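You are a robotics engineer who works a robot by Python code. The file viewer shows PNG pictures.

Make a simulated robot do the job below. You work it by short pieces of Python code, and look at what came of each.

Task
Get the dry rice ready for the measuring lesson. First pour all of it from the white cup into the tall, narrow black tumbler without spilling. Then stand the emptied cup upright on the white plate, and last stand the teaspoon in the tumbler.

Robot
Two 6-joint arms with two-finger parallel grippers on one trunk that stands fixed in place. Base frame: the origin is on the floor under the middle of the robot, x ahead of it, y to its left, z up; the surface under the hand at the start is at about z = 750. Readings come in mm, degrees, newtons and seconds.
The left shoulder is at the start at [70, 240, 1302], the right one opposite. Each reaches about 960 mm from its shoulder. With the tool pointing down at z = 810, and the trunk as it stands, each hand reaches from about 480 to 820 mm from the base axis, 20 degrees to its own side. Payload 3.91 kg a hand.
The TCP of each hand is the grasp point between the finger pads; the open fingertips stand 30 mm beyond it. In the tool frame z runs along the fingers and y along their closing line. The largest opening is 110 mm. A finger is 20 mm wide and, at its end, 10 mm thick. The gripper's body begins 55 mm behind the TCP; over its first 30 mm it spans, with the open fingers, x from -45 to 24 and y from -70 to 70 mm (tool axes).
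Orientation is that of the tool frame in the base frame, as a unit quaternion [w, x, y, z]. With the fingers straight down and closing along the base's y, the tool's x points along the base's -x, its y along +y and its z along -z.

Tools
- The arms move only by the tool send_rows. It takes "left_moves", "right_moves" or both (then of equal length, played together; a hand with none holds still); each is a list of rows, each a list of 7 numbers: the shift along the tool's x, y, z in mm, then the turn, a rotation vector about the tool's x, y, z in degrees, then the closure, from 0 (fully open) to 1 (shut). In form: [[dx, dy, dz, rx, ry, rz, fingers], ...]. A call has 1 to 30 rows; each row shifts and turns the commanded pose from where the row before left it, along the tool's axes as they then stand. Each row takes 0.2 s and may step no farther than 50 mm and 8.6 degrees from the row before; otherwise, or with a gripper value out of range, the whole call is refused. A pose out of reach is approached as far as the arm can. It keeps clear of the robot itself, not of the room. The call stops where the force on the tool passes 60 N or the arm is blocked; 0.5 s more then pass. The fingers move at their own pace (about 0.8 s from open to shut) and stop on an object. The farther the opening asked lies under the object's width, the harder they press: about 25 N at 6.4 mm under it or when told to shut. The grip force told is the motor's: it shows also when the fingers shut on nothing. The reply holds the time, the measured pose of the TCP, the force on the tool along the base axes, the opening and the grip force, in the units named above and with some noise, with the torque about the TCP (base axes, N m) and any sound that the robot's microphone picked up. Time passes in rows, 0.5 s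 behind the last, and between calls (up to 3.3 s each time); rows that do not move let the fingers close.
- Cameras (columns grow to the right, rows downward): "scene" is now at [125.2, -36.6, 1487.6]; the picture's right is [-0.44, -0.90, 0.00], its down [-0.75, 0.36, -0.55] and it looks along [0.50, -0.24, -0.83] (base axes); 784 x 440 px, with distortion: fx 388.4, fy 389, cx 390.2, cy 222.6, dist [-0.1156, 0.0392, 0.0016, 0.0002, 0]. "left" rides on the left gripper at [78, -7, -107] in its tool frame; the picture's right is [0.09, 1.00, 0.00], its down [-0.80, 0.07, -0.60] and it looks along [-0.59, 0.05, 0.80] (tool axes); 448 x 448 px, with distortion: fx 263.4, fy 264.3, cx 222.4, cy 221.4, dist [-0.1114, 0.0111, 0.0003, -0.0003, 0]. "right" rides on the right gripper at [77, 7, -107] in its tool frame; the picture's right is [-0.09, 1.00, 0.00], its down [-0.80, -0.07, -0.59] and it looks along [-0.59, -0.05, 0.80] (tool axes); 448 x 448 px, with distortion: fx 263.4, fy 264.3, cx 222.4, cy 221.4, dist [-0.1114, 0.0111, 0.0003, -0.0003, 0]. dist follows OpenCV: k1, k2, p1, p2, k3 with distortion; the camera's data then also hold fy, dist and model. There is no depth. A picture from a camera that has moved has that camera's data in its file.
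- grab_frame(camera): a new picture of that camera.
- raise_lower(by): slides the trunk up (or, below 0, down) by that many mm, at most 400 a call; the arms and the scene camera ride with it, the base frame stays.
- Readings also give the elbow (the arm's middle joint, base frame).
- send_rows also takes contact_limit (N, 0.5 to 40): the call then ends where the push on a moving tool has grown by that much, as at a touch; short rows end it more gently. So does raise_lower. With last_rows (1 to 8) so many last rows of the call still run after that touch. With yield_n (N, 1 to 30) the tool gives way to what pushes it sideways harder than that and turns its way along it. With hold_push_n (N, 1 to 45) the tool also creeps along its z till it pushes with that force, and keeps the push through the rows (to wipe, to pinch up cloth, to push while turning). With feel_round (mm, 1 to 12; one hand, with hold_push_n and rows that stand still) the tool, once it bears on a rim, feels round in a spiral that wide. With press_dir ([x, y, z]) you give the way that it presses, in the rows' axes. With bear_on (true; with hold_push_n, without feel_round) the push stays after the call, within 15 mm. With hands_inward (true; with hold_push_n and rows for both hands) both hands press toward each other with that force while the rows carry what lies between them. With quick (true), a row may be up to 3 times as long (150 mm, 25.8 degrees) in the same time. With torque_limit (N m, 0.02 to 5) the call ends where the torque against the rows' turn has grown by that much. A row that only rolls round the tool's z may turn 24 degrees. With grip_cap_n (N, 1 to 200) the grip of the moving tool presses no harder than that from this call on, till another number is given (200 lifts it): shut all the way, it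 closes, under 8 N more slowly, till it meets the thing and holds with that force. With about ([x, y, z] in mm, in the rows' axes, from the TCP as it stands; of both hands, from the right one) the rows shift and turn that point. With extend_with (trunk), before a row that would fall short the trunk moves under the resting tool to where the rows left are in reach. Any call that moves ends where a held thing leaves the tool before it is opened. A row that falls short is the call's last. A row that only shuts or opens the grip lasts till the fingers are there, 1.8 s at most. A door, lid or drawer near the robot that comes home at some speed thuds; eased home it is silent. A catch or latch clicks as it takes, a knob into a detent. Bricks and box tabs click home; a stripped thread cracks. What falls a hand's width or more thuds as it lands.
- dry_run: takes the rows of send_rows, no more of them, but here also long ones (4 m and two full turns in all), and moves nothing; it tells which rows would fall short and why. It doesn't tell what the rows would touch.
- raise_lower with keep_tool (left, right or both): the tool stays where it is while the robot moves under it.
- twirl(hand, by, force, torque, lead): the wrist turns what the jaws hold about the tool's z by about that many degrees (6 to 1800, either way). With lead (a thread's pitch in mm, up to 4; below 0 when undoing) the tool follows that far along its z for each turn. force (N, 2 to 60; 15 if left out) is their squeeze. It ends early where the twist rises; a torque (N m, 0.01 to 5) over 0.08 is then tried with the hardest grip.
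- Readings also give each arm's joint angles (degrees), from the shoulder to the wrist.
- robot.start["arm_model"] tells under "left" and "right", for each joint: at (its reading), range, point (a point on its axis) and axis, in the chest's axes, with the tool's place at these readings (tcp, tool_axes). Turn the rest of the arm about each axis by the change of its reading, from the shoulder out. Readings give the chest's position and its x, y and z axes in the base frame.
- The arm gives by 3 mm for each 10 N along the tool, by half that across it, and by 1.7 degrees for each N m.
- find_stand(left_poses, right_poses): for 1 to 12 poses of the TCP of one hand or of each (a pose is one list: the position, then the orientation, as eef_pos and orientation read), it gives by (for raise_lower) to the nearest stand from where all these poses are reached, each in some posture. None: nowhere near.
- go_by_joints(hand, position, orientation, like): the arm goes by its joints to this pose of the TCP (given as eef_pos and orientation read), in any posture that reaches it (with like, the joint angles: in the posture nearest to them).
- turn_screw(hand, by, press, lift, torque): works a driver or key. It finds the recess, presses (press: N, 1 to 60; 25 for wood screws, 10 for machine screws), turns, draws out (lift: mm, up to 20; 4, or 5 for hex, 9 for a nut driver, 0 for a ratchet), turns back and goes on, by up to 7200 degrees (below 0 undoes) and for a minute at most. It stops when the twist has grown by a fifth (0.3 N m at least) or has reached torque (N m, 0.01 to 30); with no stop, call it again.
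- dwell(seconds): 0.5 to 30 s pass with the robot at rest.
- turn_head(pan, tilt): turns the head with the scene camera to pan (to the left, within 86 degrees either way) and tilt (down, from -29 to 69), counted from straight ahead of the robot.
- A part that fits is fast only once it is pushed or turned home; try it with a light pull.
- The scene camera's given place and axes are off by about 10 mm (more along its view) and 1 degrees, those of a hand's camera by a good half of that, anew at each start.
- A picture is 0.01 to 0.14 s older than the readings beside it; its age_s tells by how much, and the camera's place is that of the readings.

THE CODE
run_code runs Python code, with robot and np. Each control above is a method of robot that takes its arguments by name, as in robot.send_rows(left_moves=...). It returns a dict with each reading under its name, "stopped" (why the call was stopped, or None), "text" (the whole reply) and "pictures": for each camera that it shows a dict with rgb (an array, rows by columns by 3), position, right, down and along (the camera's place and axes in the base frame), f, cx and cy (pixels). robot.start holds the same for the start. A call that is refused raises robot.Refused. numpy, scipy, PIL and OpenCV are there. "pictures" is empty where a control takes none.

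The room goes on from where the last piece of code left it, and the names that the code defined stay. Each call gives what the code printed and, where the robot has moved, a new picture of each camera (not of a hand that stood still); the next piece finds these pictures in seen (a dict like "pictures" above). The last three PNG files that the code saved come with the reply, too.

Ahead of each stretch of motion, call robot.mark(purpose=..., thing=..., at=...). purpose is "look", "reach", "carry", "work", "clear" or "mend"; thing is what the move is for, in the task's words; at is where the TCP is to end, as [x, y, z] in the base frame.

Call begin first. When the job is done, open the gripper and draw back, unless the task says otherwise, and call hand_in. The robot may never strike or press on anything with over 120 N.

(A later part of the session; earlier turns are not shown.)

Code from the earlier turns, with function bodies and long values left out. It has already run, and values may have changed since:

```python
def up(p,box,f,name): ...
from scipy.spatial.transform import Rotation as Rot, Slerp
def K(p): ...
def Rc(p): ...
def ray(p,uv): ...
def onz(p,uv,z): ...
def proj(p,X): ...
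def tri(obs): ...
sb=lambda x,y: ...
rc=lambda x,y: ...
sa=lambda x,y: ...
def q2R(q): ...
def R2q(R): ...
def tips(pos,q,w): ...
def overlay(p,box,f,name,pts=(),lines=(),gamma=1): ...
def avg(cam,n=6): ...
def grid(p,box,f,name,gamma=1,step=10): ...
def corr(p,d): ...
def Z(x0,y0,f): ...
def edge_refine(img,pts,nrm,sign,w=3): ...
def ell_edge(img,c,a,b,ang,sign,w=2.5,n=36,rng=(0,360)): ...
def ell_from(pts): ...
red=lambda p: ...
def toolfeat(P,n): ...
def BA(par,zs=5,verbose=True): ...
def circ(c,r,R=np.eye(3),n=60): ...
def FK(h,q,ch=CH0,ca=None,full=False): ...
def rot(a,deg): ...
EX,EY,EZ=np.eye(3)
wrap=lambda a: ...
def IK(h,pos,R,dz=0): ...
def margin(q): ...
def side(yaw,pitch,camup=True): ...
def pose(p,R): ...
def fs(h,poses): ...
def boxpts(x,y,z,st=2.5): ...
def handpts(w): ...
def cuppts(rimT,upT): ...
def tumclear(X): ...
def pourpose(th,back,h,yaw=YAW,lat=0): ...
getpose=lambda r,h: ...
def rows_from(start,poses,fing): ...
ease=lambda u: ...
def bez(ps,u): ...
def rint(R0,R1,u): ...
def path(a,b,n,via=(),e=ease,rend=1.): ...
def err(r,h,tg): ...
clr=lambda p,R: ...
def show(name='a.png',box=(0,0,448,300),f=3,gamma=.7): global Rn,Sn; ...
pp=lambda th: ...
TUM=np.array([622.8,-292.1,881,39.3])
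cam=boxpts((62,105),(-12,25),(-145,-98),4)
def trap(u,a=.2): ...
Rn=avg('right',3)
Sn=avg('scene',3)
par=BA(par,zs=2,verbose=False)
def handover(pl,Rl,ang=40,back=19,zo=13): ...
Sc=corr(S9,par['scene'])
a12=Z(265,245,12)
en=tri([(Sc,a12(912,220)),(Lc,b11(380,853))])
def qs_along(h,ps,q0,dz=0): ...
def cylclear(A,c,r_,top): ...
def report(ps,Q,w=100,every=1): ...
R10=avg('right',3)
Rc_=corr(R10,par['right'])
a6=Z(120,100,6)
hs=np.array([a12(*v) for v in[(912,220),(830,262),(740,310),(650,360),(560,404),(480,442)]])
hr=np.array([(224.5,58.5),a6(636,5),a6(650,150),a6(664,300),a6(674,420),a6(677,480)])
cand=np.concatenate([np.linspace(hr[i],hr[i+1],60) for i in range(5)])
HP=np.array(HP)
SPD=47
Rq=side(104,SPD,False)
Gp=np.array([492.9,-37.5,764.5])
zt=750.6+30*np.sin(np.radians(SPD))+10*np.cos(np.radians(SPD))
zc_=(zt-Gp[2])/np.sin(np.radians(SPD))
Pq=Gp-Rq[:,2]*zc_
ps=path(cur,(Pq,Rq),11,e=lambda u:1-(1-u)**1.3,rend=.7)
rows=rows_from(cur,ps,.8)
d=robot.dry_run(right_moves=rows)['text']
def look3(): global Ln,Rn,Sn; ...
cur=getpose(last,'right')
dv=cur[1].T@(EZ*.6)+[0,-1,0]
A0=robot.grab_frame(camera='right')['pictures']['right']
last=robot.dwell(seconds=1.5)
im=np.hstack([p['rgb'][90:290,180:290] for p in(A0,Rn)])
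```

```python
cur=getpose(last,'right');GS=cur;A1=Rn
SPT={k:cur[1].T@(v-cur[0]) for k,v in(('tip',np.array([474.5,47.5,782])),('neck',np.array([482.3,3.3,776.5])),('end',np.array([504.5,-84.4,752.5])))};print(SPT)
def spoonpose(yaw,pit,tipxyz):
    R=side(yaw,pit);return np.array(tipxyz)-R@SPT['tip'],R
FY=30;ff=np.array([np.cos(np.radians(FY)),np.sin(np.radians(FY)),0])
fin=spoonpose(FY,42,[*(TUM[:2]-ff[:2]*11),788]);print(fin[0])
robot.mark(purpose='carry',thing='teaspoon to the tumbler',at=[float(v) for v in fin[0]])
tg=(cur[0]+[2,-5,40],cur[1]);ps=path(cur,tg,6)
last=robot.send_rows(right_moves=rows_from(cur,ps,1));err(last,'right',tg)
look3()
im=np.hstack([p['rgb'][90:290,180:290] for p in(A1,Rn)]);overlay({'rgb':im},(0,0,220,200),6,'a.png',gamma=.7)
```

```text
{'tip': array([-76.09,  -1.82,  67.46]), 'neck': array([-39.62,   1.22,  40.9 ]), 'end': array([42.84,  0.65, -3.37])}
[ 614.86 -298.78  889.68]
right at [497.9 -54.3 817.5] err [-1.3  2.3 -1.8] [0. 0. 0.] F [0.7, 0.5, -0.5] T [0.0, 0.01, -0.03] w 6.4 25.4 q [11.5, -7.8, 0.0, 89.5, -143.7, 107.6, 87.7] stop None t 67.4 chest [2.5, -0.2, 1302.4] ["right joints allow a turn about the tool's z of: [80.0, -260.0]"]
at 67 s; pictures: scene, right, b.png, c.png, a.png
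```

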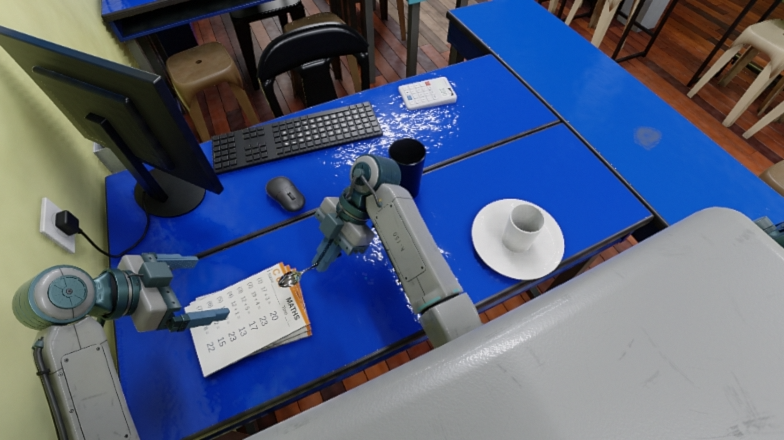

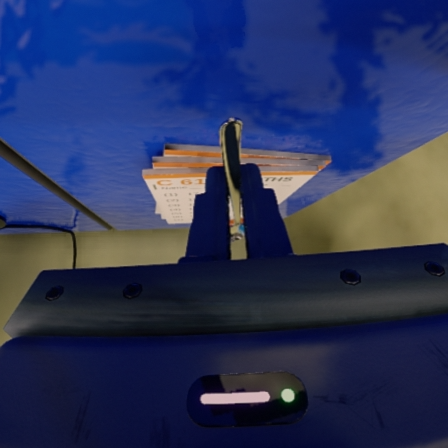

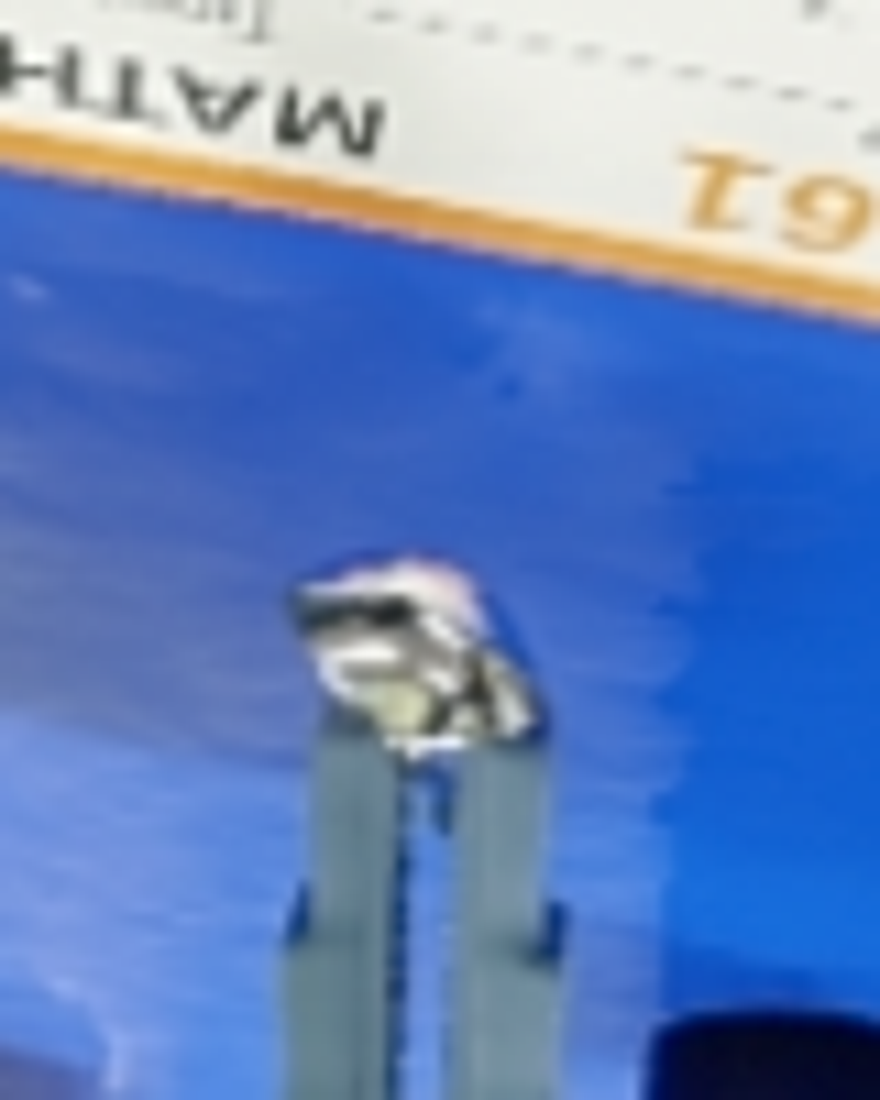

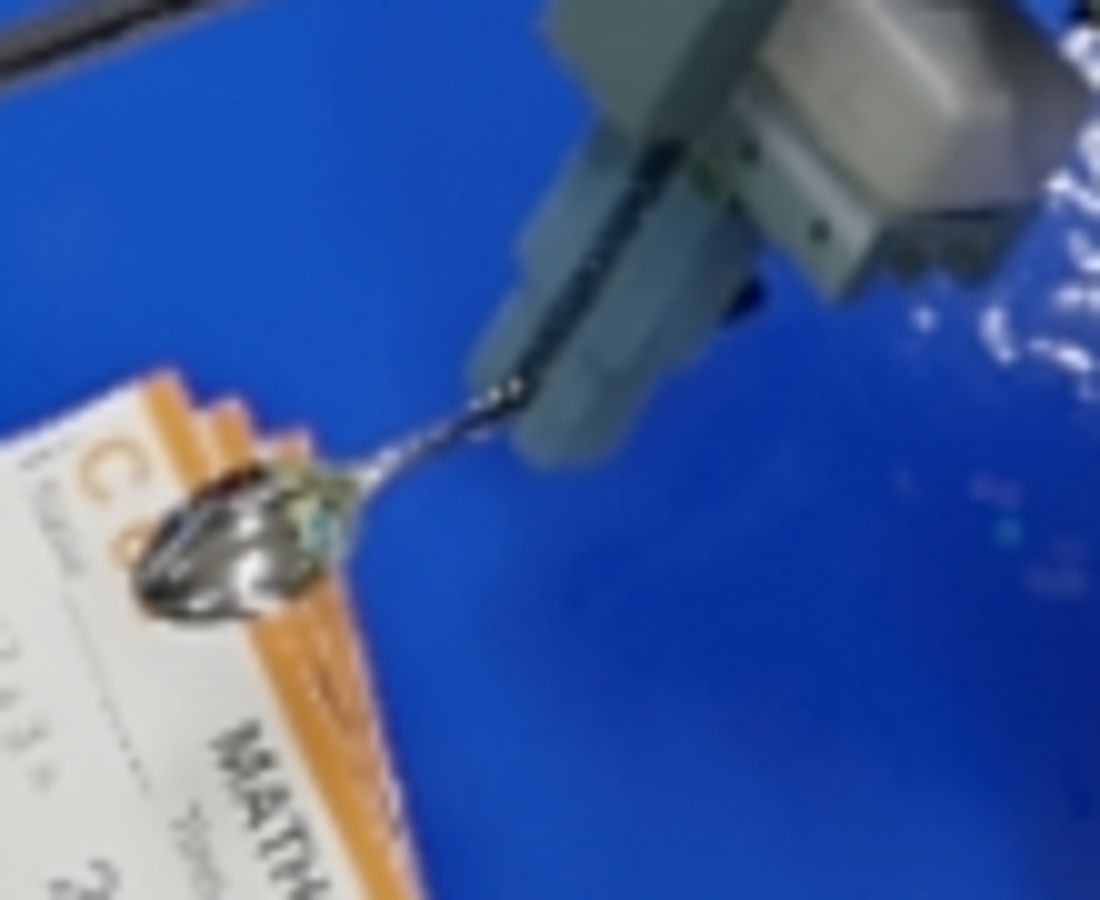

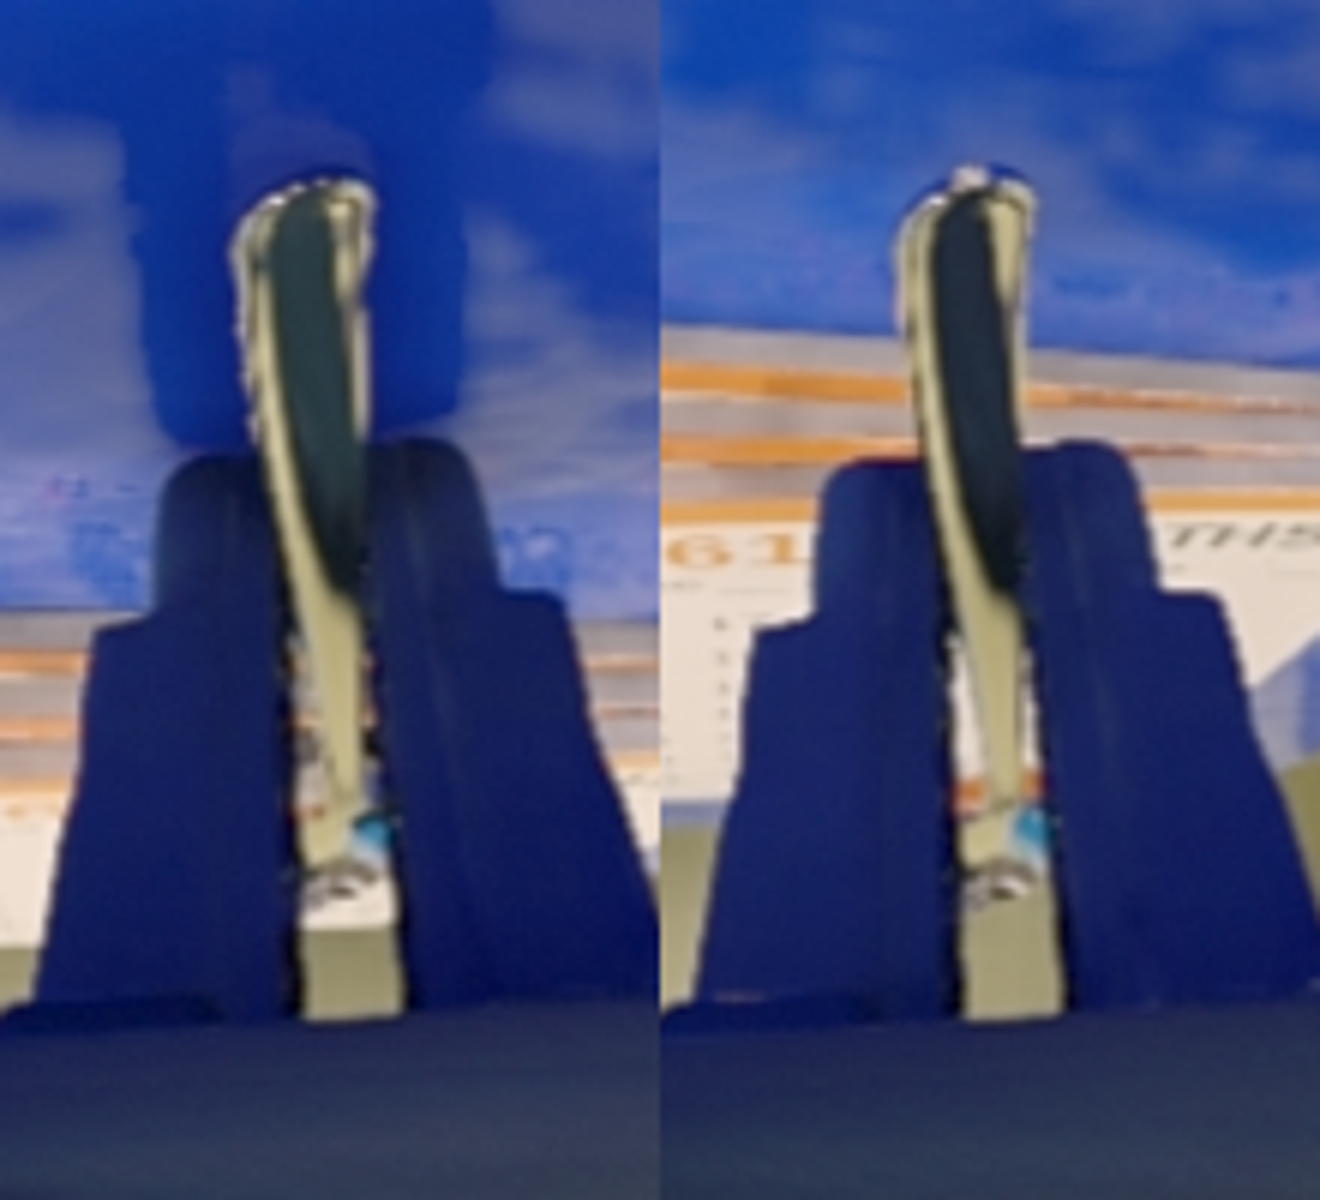

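```python
cur=getpose(last,'right')
tg=spoonpose(FY,37,[*(TUM[:2]-ff[:2]*4),904])
print(np.degrees(Rot.from_matrix(cur[1].T@tg[1]).magnitude()))
n=24;ps=[]
for u in np.arange(1,n+1)/n:
    ps.append((bez([cur[0],cur[0]+[8,-40,70],[555,-215,1030],tg[0]+[-12,15,18],tg[0]],trap(u,.28)),rint(cur[1],tg[1],trap(u,.2))))
Q=qs_along('right',ps,last['right_joint angles']);report(ps,Q,7,2)
spp=np.r_[np.linspace(SPT['tip'],SPT['neck'],8),np.linspace(SPT['neck'],SPT['end'],8)]
sc=[round(cylclear(p+spp@R.T,TUM,39+15,881)) for p,R in ps];print(sc,[round((p+R@SPT['tip'])[2]) for p,R in ps])
rows=rows_from(cur,ps,1);d=robot.dry_run(right_moves=rows)['text'];print(d,max(np.linalg.norm(r_[3:6]) for r_ in rows))
fo,bo=handpts(7);mc=min(cylclear(p+np.r_[fo,bo,cam]@R.T,TUM,39,881) for p,R in ps)
if d.startswith('every') and min(sc)>15 and mc>30:
    last=robot.send_rows(right_moves=rows);err(last,'right',tg)
    def look4():
        global Rn,Ln,Sn
        Rn=avg('right',3);Ln=avg('left',3);Sn=avg('scene',3);p,R=getpose(last,'right');X=[p+R@v for v in SPT.values()];L=[circ(TUM[:3],TUM[3])]
        overlay(corr(Rn,par['right']),(110,60,370,290),5,'a.png',gamma=.5,pts=X,lines=L);overlay(corr(Ln,par['left']),(170,185,270,285),9,'b.png',gamma=.7,pts=X,lines=L);overlay(corr(Sn,par['scene']),(350,60,490,210),7,'c.png',gamma=.7,pts=X,lines=L)
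    look4()
```

```text
132.81429237463198
[498. -55. 819.] [  12.   -8.    0.   90. -144.  108.   87.] tum 60 77 cup 213 191 low 790.0
[500. -61. 829.] [  12.   -8.    0.   92. -147.  109.   83.] tum 53 87 cup 216 196 low 799.0
[504. -76. 852.] [  12.   -9.    0.   97. -152.  112.   74.] tum 53 102 cup 227 204 low 819.0
[ 514. -105.  888.] [  14.   -7.    0.  103. -155.  115.   63.] tum 62 112 cup 247 204 low 854.0
[ 529. -141.  928.] [  16.   -3.    0.  108. -155.  117.   54.] tum 105 130 cup 246 190 low 894.0
[ 546. -179.  963.] [  19.    2.    0.  111. -153.  116.   44.] tum 102 150 cup 247 167 low 930.0
[ 563. -215.  990.] [  20.    8.    0.  113. -150.  112.   34.] tum 91 167 cup 236 142 low 956.0
[ 580. -247. 1007.] [  21.   14.    0.  114. -146.  105.   24.] tum 94 176 cup 228 125 low 972.0
[ 595. -273. 1013.] [  19.   19.    0.  114. -142.   96.   13.] tum 99 175 cup 224 121 low 980.0
[ 606. -289. 1012.] [  16.   24.    0.  113. -138.   85.    1.] tum 100 167 cup 223 126 low 981.0
[ 611. -297. 1008.] [  14.   26.    0.  112. -135.   75.  -10.] tum 99 157 cup 225 129 low 980.0
[ 613. -299. 1006.] [  13.   27.    0.  112. -133.   71.  -16.] tum 98 151 cup 223 130 low 979.0
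[181, 178, 173, 165, 154, 140, 123, 105, 94, 90, 96, 101, 100, 91, 76, 58, 44, 35, 32, 28, 26, 24, 23, 23] [821, 823, 826, 831, 837, 847, 859, 872, 884, 895, 904, 912, 917, 921, 922, 922, 920, 916, 913, 909, 907, 905, 904, 904]
right hand would fall short: row 8 (row 8: joint 5 at its end (1 is at the shoulder); short by 10.0 mm and 2.0 degrees; another posture of the arm reaches the last pose; with extend_with the robot looks for a place from which the rows are in reach) 6.917411061178772
at 67 s; pictures: scene
```

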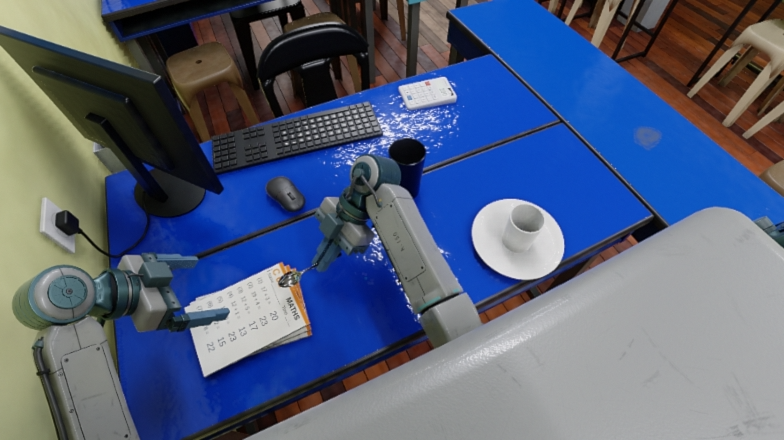

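```python
Rfix=side(104,47,False).T@cur[1]
n=24;ps=[]
for u in np.arange(1,n+1)/n:
    v=trap(u,.2)
    R=side(104+(FY-104)*v,47+(37-47)*v+4*np.sin(np.pi*v))@rot(EZ,180*(1-v))@rint(Rfix,np.eye(3),v)
    ps.append((bez([cur[0],cur[0]+[8,-40,70],[555,-215,1030],tg[0]+[-12,15,18],tg[0]],trap(u,.28)),R))
Q=qs_along('right',ps,last['right_joint angles']);report(ps,Q,7,3)
sc=[round(cylclear(p+spp@R.T,TUM,39+15,881)) for p,R in ps];print(sc)
rows=rows_from(cur,ps,1);d=robot.dry_run(right_moves=rows)['text'];print(d,max(np.linalg.norm(r_[3:6]) for r_ in rows))
mc=min(cylclear(p+np.r_[fo,bo,cam]@R.T,TUM,39,881) for p,R in ps)
def look4():
    global Rn,Ln,Sn
    Rn=avg('right',3);Ln=avg('left',3);Sn=avg('scene',3);p,R=getpose(last,'right');X=[p+R@v for v in SPT.values()];L=[circ(TUM[:3],TUM[3])]
    overlay(corr(Rn,par['right']),(110,60,370,290),5,'a.png',gamma=.5,pts=X,lines=L);overlay(corr(Ln,par['left']),(170,185,270,285),9,'b.png',gamma=.7,pts=X,lines=L);overlay(corr(Sn,par['scene']),(350,60,490,210),7,'c.png',gamma=.7,pts=X,lines=L)
if d.startswith('every') and min(sc)>15 and mc>30:
    last=robot.send_rows(right_moves=rows);err(last,'right',tg);look4()
```

```text
[498. -55. 819.] [  12.   -8.    0.   90. -144.  108.   87.] tum 60 76 cup 212 190 low 790.0
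[501. -67. 839.] [  11.   -6.    0.   95. -142.  107.   79.] tum 46 85 cup 211 184 low 808.0
[ 514. -105.  888.] [  11.   -1.    0.  103. -137.  105.   66.] tum 44 93 cup 220 166 low 855.0
[ 537. -160.  947.] [  14.    8.    0.  109. -129.  102.   54.] tum 98 115 cup 222 137 low 914.0
[ 563. -215.  990.] [  16.   18.    0.  110. -123.   95.   38.] tum 96 145 cup 217 121 low 958.0
[ 588. -261. 1011.] [  17.   25.    0.  110. -122.   87.   19.] tum 98 162 cup 211 124 low 978.0
[ 606. -289. 1012.] [  15.   28.    0.  110. -125.   77.   -0.] tum 100 160 cup 217 130 low 981.0
[ 612. -299. 1007.] [  13.   27.    0.  111. -131.   71.  -14.] tum 99 152 cup 223 130 low 980.0
[182, 179, 174, 167, 157, 143, 126, 107, 93, 88, 92, 102, 107, 103, 93, 76, 57, 42, 35, 30, 26, 24, 23, 23]
every row is in reach 7.557488546756165
right at [ 613.  -299.9 1008.4] err [-0.25 -0.19  3.04] [-0.02  0.02 -0.1 ] F [-0.2, 0.4, -1.3] T [-0.01, -0.01, 0.0] w 6.4 25.0 q [12.2, 27.5, 0.0, 111.9, -132.8, 70.4, -16.6] stop None t 73.4 chest [2.7, 0.4, 1303.3] ["right joints allow a turn about the tool's z of: [190.0, -150.0]"]
at 73 s; pictures: scene, right, a.png, b.png, c.png
```

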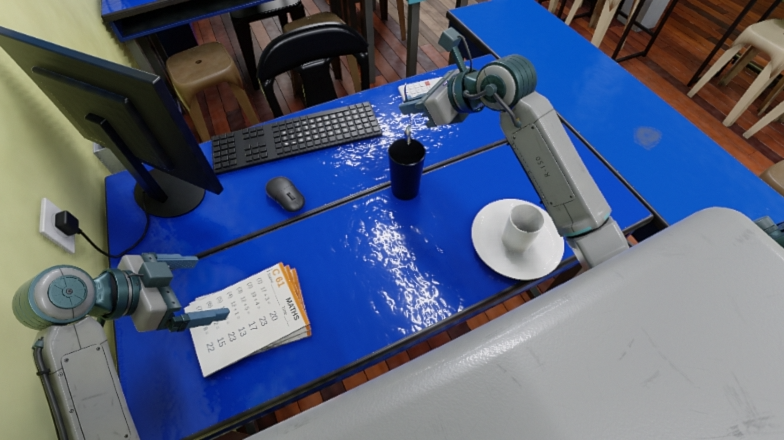

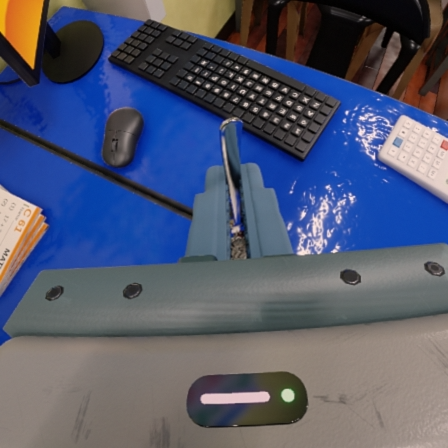

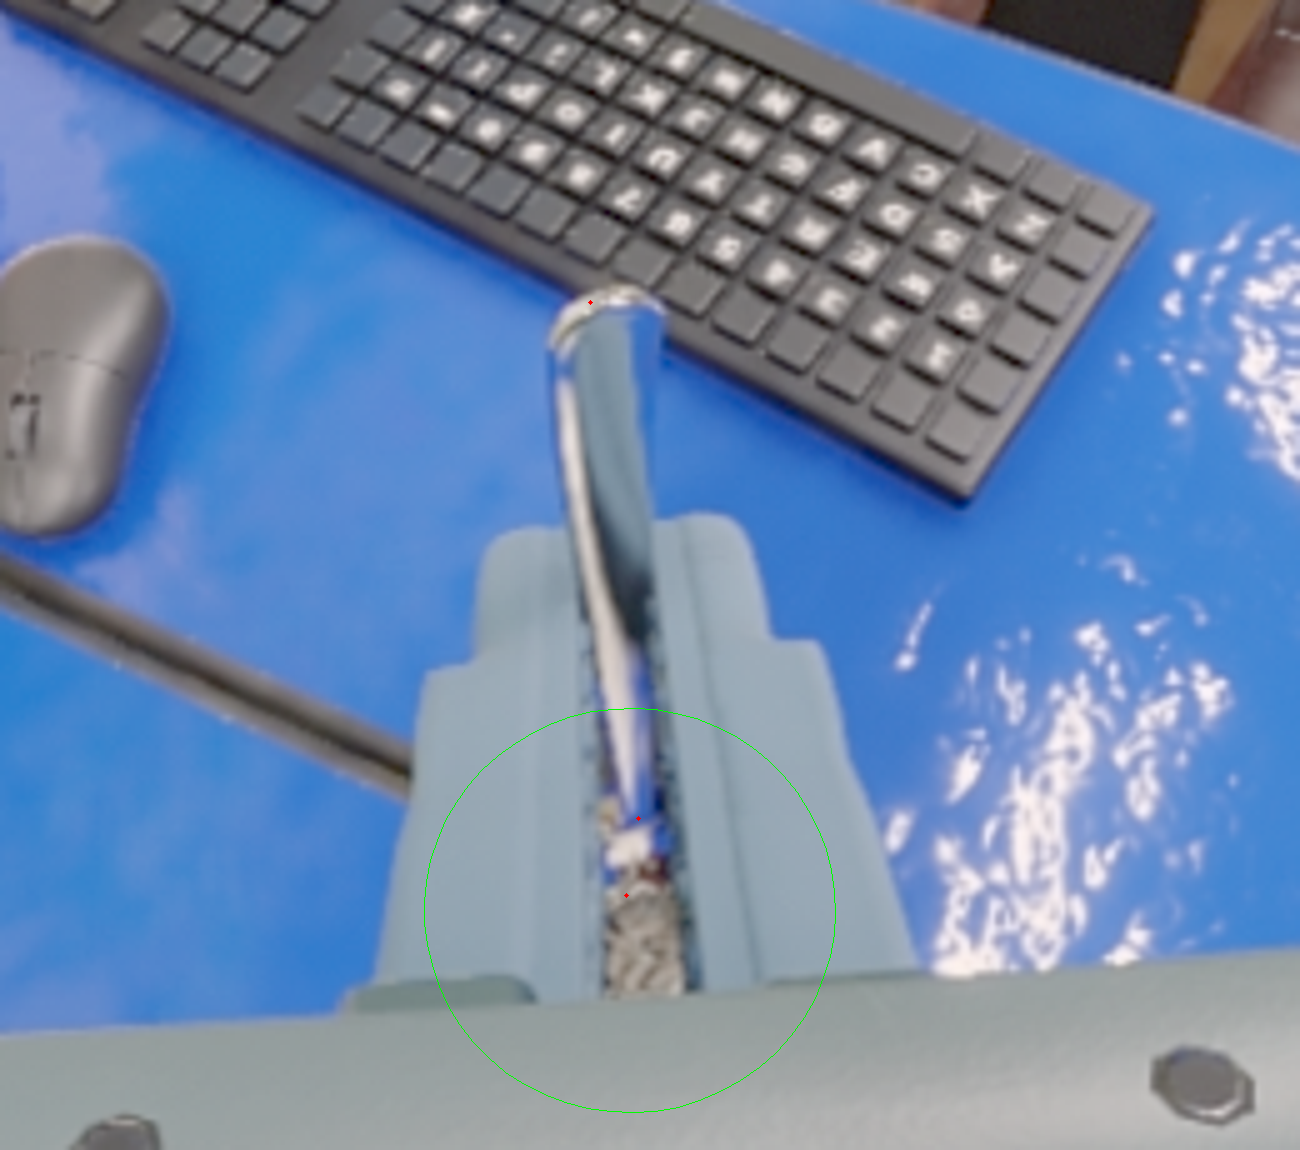

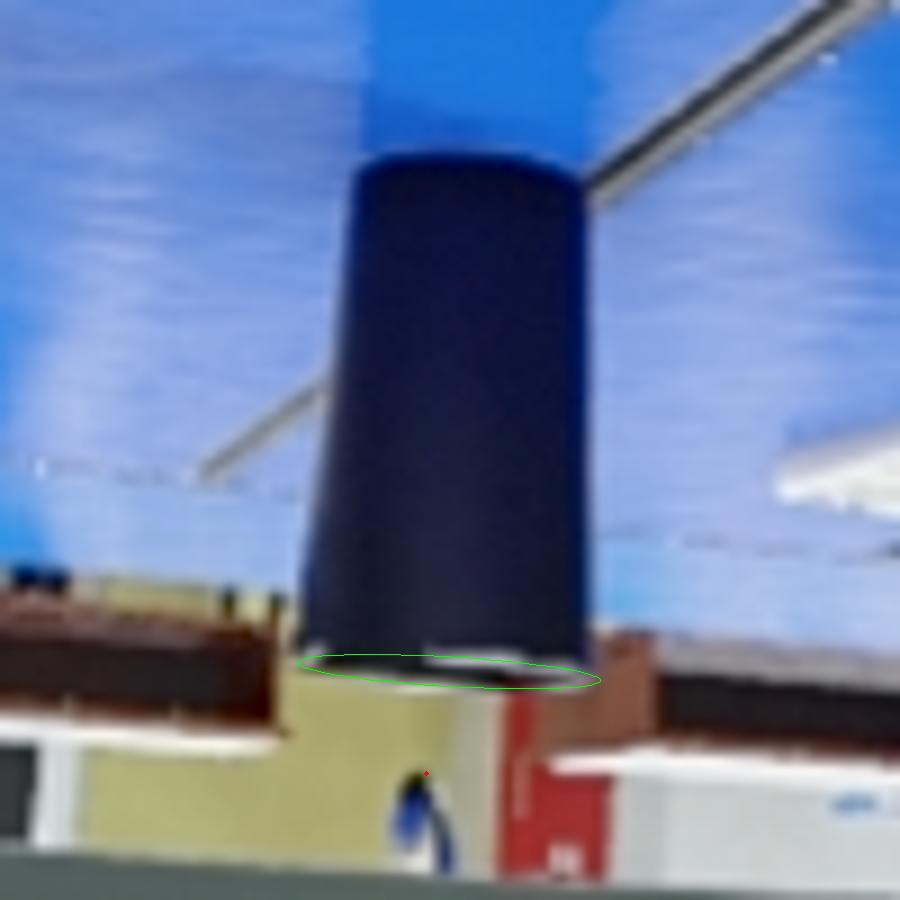

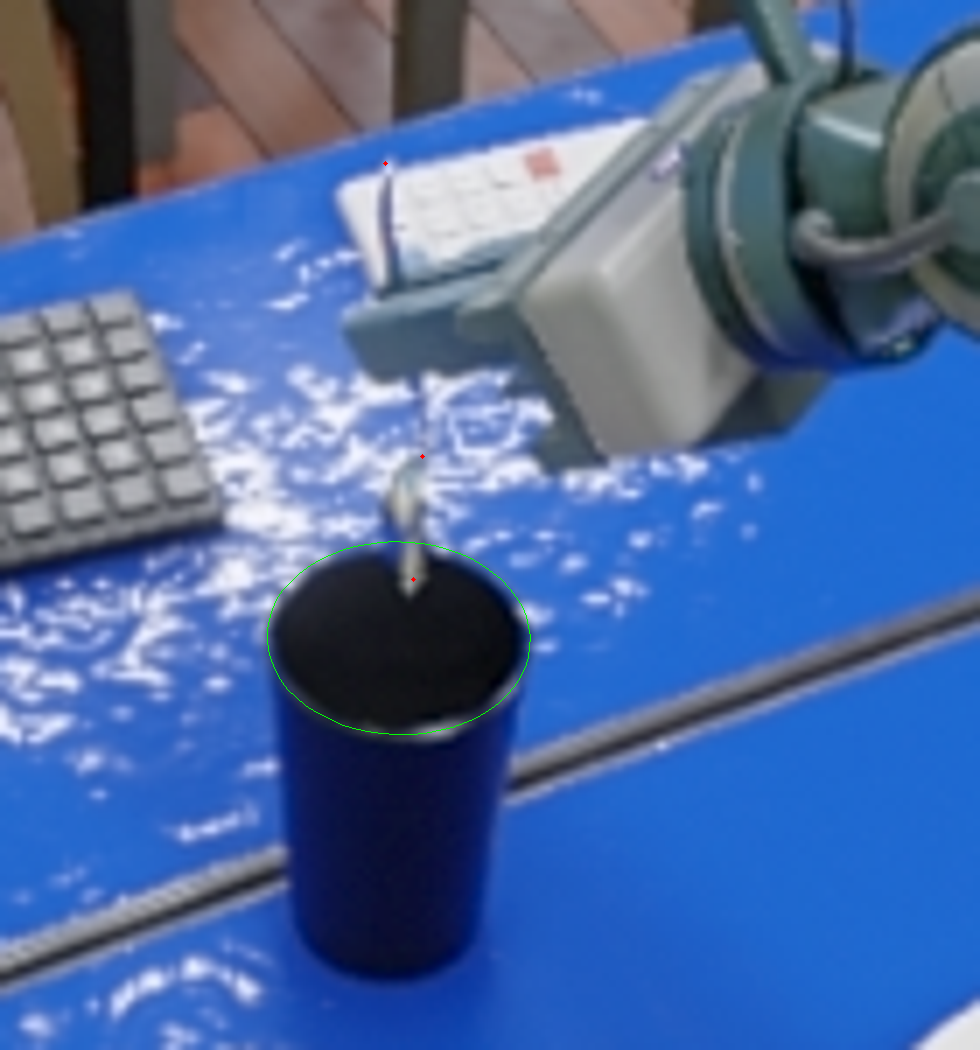

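```python
fo,bo=handpts(18)
for tz in(785,778,772):
  for pit in(42,46,50):
    print(tz,pit,[(off,round(float(tumclear(P_[0]+fo@P_[1].T)),1),round(float(tumclear(P_[0]+bo@P_[1].T)))) for off in(8,12,16,20) for P_ in[spoonpose(FY,pit,[*(TUM[:2]-ff[:2]*off),tz])]])
```

```text
785 42 [(8, 3.7, 35), (12, 1.7, 38), (16, 0.2, 41), (20, 0.0, 44)]
785 46 [(8, 1.0, 32), (12, 4.1, 34), (16, 3.5, 37), (20, 1.3, 40)]
785 50 [(8, 0.0, 29), (12, 0.0, 31), (16, 2.4, 34), (20, 4.9, 37)]
778 42 [(8, 0.3, 30), (12, 0.0, 33), (16, 0.0, 36), (20, 0.0, 39)]
778 46 [(8, 0.6, 27), (12, 2.0, 29), (16, 0.0, 32), (20, 0.0, 35)]
778 50 [(8, 0.0, 23), (12, 0.0, 26), (16, 2.1, 29), (20, 2.0, 31)]
772 42 [(8, 0.0, 26), (12, 0.0, 29), (16, 0.0, 32), (20, 0.0, 35)]
772 46 [(8, 0.3, 22), (12, 0.0, 25), (16, 0.0, 28), (20, 0.0, 31)]
772 50 [(8, 0.0, 19), (12, 0.0, 21), (16, 1.5, 24), (20, 0.0, 27)]
at 73 s; pictures: none, as the robot has not moved
```

```python
def fing(w):
    f_=np.r_[boxpts((-10,10),(w/2,w/2+10),(6,30),1.5),boxpts((-10,10),(w/2,w/2+15),(-55,6),1.5)];return np.r_[f_,f_*[1,-1,1]]
fo=fing(14.5)
for tz in(792,789,786,783):
  for pit in(38,41,44,47):
    print(tz,pit,[(off,round(float(tumclear(P_[0]+fo@P_[1].T)),1)) for off in(0,3,6,9,12,15) for P_ in[spoonpose(FY,pit,[*(TUM[:2]-ff[:2]*off+np.array([-ff[1],ff[0]])*1.8),tz])]])
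```

```text
792 38 [(0, 7.4), (3, 9.7), (6, 8.6), (9, 7.1), (12, 5.5), (15, 3.9)]
792 41 [(0, 3.3), (3, 5.8), (6, 8.2), (9, 10.0), (12, 8.4), (15, 6.8)]
792 44 [(0, 0.0), (3, 1.7), (6, 4.3), (9, 6.8), (12, 9.2), (15, 9.6)]
792 47 [(0, 0.0), (3, 0.0), (6, 0.3), (9, 2.9), (12, 5.4), (15, 7.8)]
789 38 [(0, 7.1), (3, 8.2), (6, 6.6), (9, 5.1), (12, 3.5), (15, 1.9)]
789 41 [(0, 3.1), (3, 5.6), (6, 8.0), (9, 8.2), (12, 6.6), (15, 4.9)]
789 44 [(0, 0.0), (3, 1.6), (6, 4.1), (9, 6.6), (12, 9.0), (15, 7.9)]
789 47 [(0, 0.0), (3, 0.0), (6, 0.1), (9, 2.7), (12, 5.3), (15, 7.7)]
786 38 [(0, 6.9), (3, 6.2), (6, 4.6), (9, 3.0), (12, 1.5), (15, 0.0)]
786 41 [(0, 2.9), (3, 5.4), (6, 7.9), (9, 6.3), (12, 4.7), (15, 3.0)]
786 44 [(0, 0.0), (3, 1.4), (6, 4.0), (9, 6.5), (12, 7.9), (15, 6.2)]
786 47 [(0, 0.0), (3, 0.0), (6, 0.0), (9, 2.6), (12, 5.1), (15, 7.5)]
783 38 [(0, 5.8), (3, 4.2), (6, 2.6), (9, 0.9), (12, 0.0), (15, 0.0)]
783 41 [(0, 2.8), (3, 5.3), (6, 6.1), (9, 4.4), (12, 2.8), (15, 1.1)]
783 44 [(0, 0.0), (3, 1.3), (6, 3.8), (9, 6.3), (12, 6.1), (15, 4.4)]
783 47 [(0, 0.0), (3, 0.0), (6, 0.0), (9, 2.4), (12, 4.9), (15, 7.4)]
at 73 s; pictures: none, as the robot has not moved
```

```python
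txy=TUM[:2]-ff[:2]*6+np.array([-ff[1],ff[0]])*1.8
fin=spoonpose(FY,41,[*txy,784]);mid=spoonpose(FY,41,[*txy,808])
robot.mark(purpose='carry',thing='teaspoon into the tumbler',at=[float(v) for v in fin[0]])
cur=getpose(last,'right')
last=robot.send_rows(right_moves=rows_from(cur,path(cur,mid,8),1));err(last,'right',mid)
if not last['stopped']:
    cur=getpose(last,'right')
    last=robot.send_rows(right_moves=rows_from(cur,path(cur,fin,8,e=lambda u:u),1),contact_limit=2.5);err(last,'right',fin)
look4()
```

```text
right at [ 617.5 -297.1  909.4] err [ 0.74 -1.49 -0.28] [ 0.04 -0.35  0.3 ] F [0.5, 0.8, 0.1] T [0.03, 0.03, -0.04] w 6.4 25.7 q [8.5, 21.5, 0.0, 102.6, -136.5, 65.0, -26.3] stop None t 75.5 chest [2.7, 0.5, 1303.3] ["right joints allow a turn about the tool's z of: [190.0, -140.0]"]
right at [ 615.8 -294.1  887.5] err [-0.96  1.51  1.82] [-0.25 -0.11 -0.31] F [-0.1, 0.7, -0.6] T [-0.01, 0.02, 0.04] w 6.4 25.2 q [7.5, 20.1, 0.0, 100.4, -137.4, 63.0, -28.2] stop None t 77.7 chest [2.7, 0.5, 1303.3] ["right joints allow a turn about the tool's z of: [200.0, -140.0]"]
at 79 s; pictures: scene, right, a.png, b.png, c.png
```

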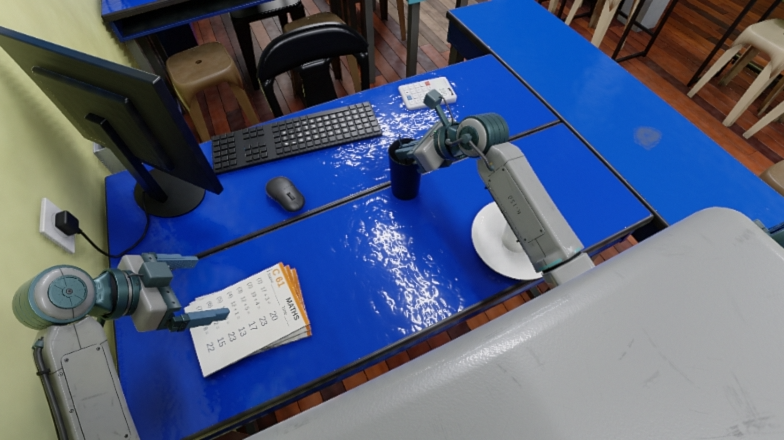

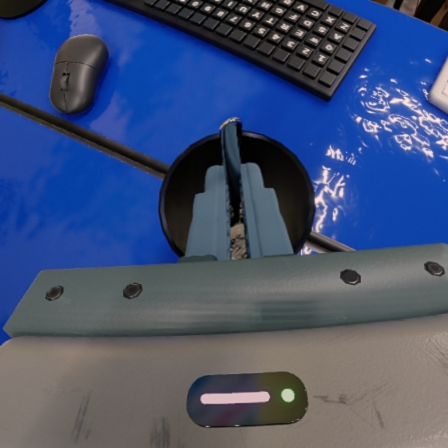

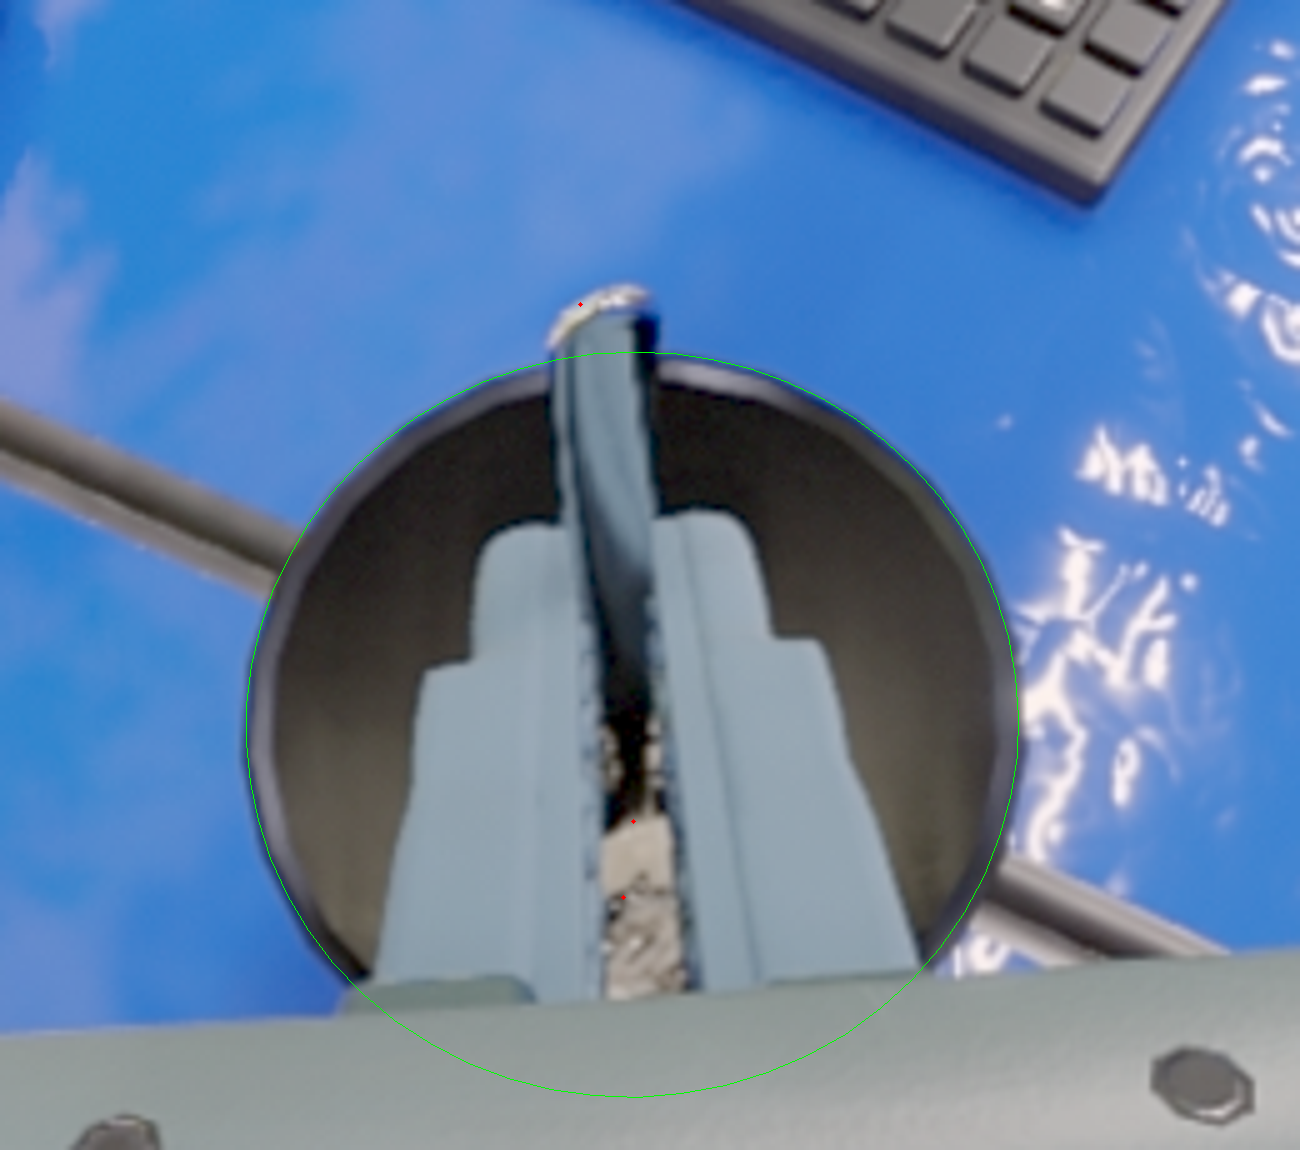

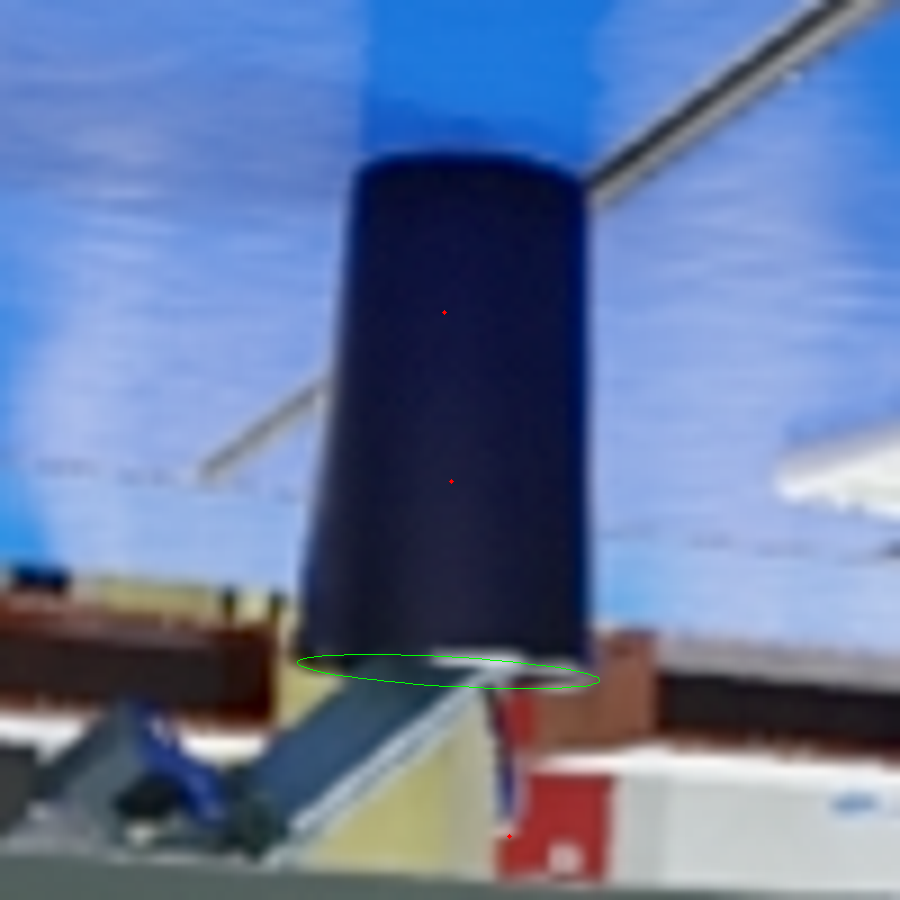

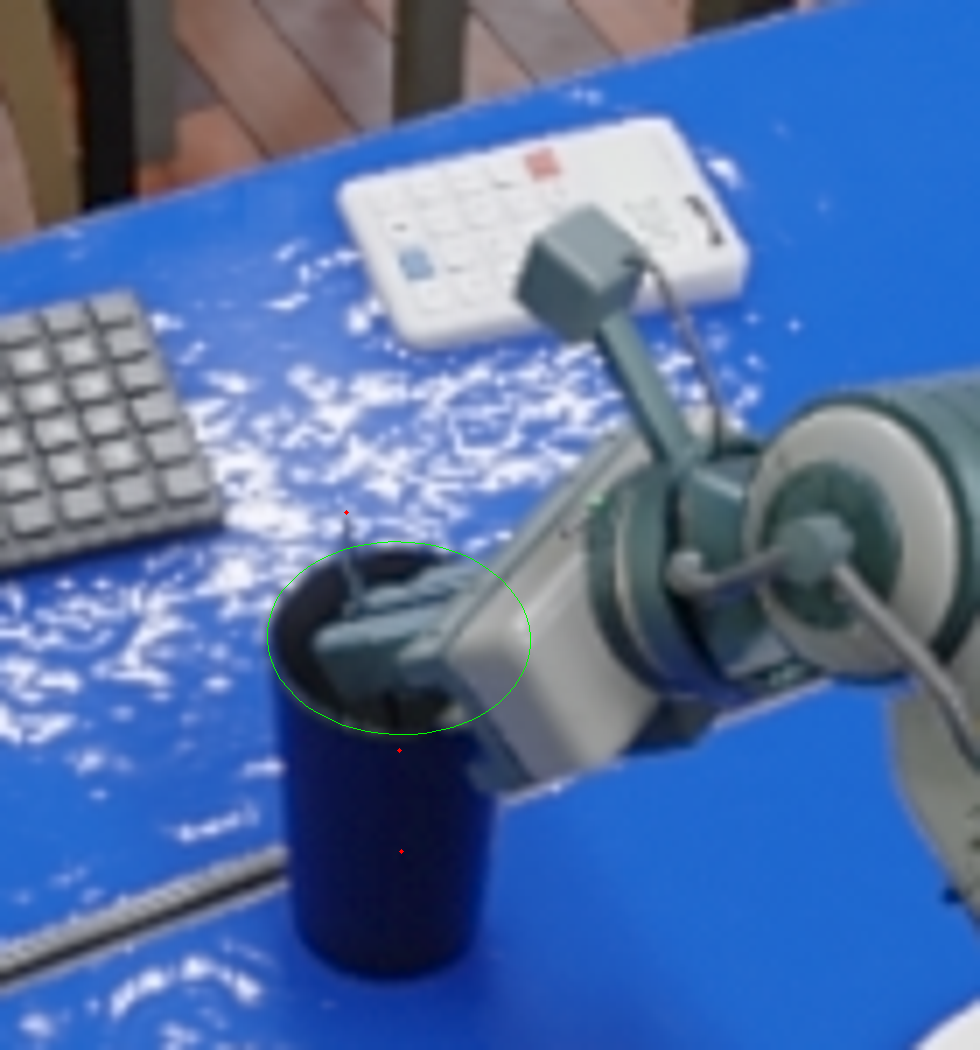

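```python
cur=getpose(last,'right');out=(cur[0]-cur[1][:,2]*70+EZ*75-ff*10,cur[1])
robot.mark(purpose='clear',thing='teaspoon',at=[float(v) for v in out[0]])
last=robot.send_rows(right_moves=[[0,0,0,0,0,0,.86]]);err(last,'right',fin);look4()
```

```text
right at [ 616.3 -295.5  885.2] err [-0.46  0.11 -0.48] [-0.2  -0.1  -0.17] F [-0.1, 0.0, 0.6] T [-0.01, 0.01, 0.0] w 15.0 0.1 q [7.6, 20.1, 0.0, 100.3, -137.4, 63.0, -28.2] stop None t 79.4 chest [2.7, 0.5, 1303.3] ["right joints allow a turn about the tool's z of: [200.0, -140.0]"]
at 80 s; pictures: scene, right, a.png, b.png, c.png
```

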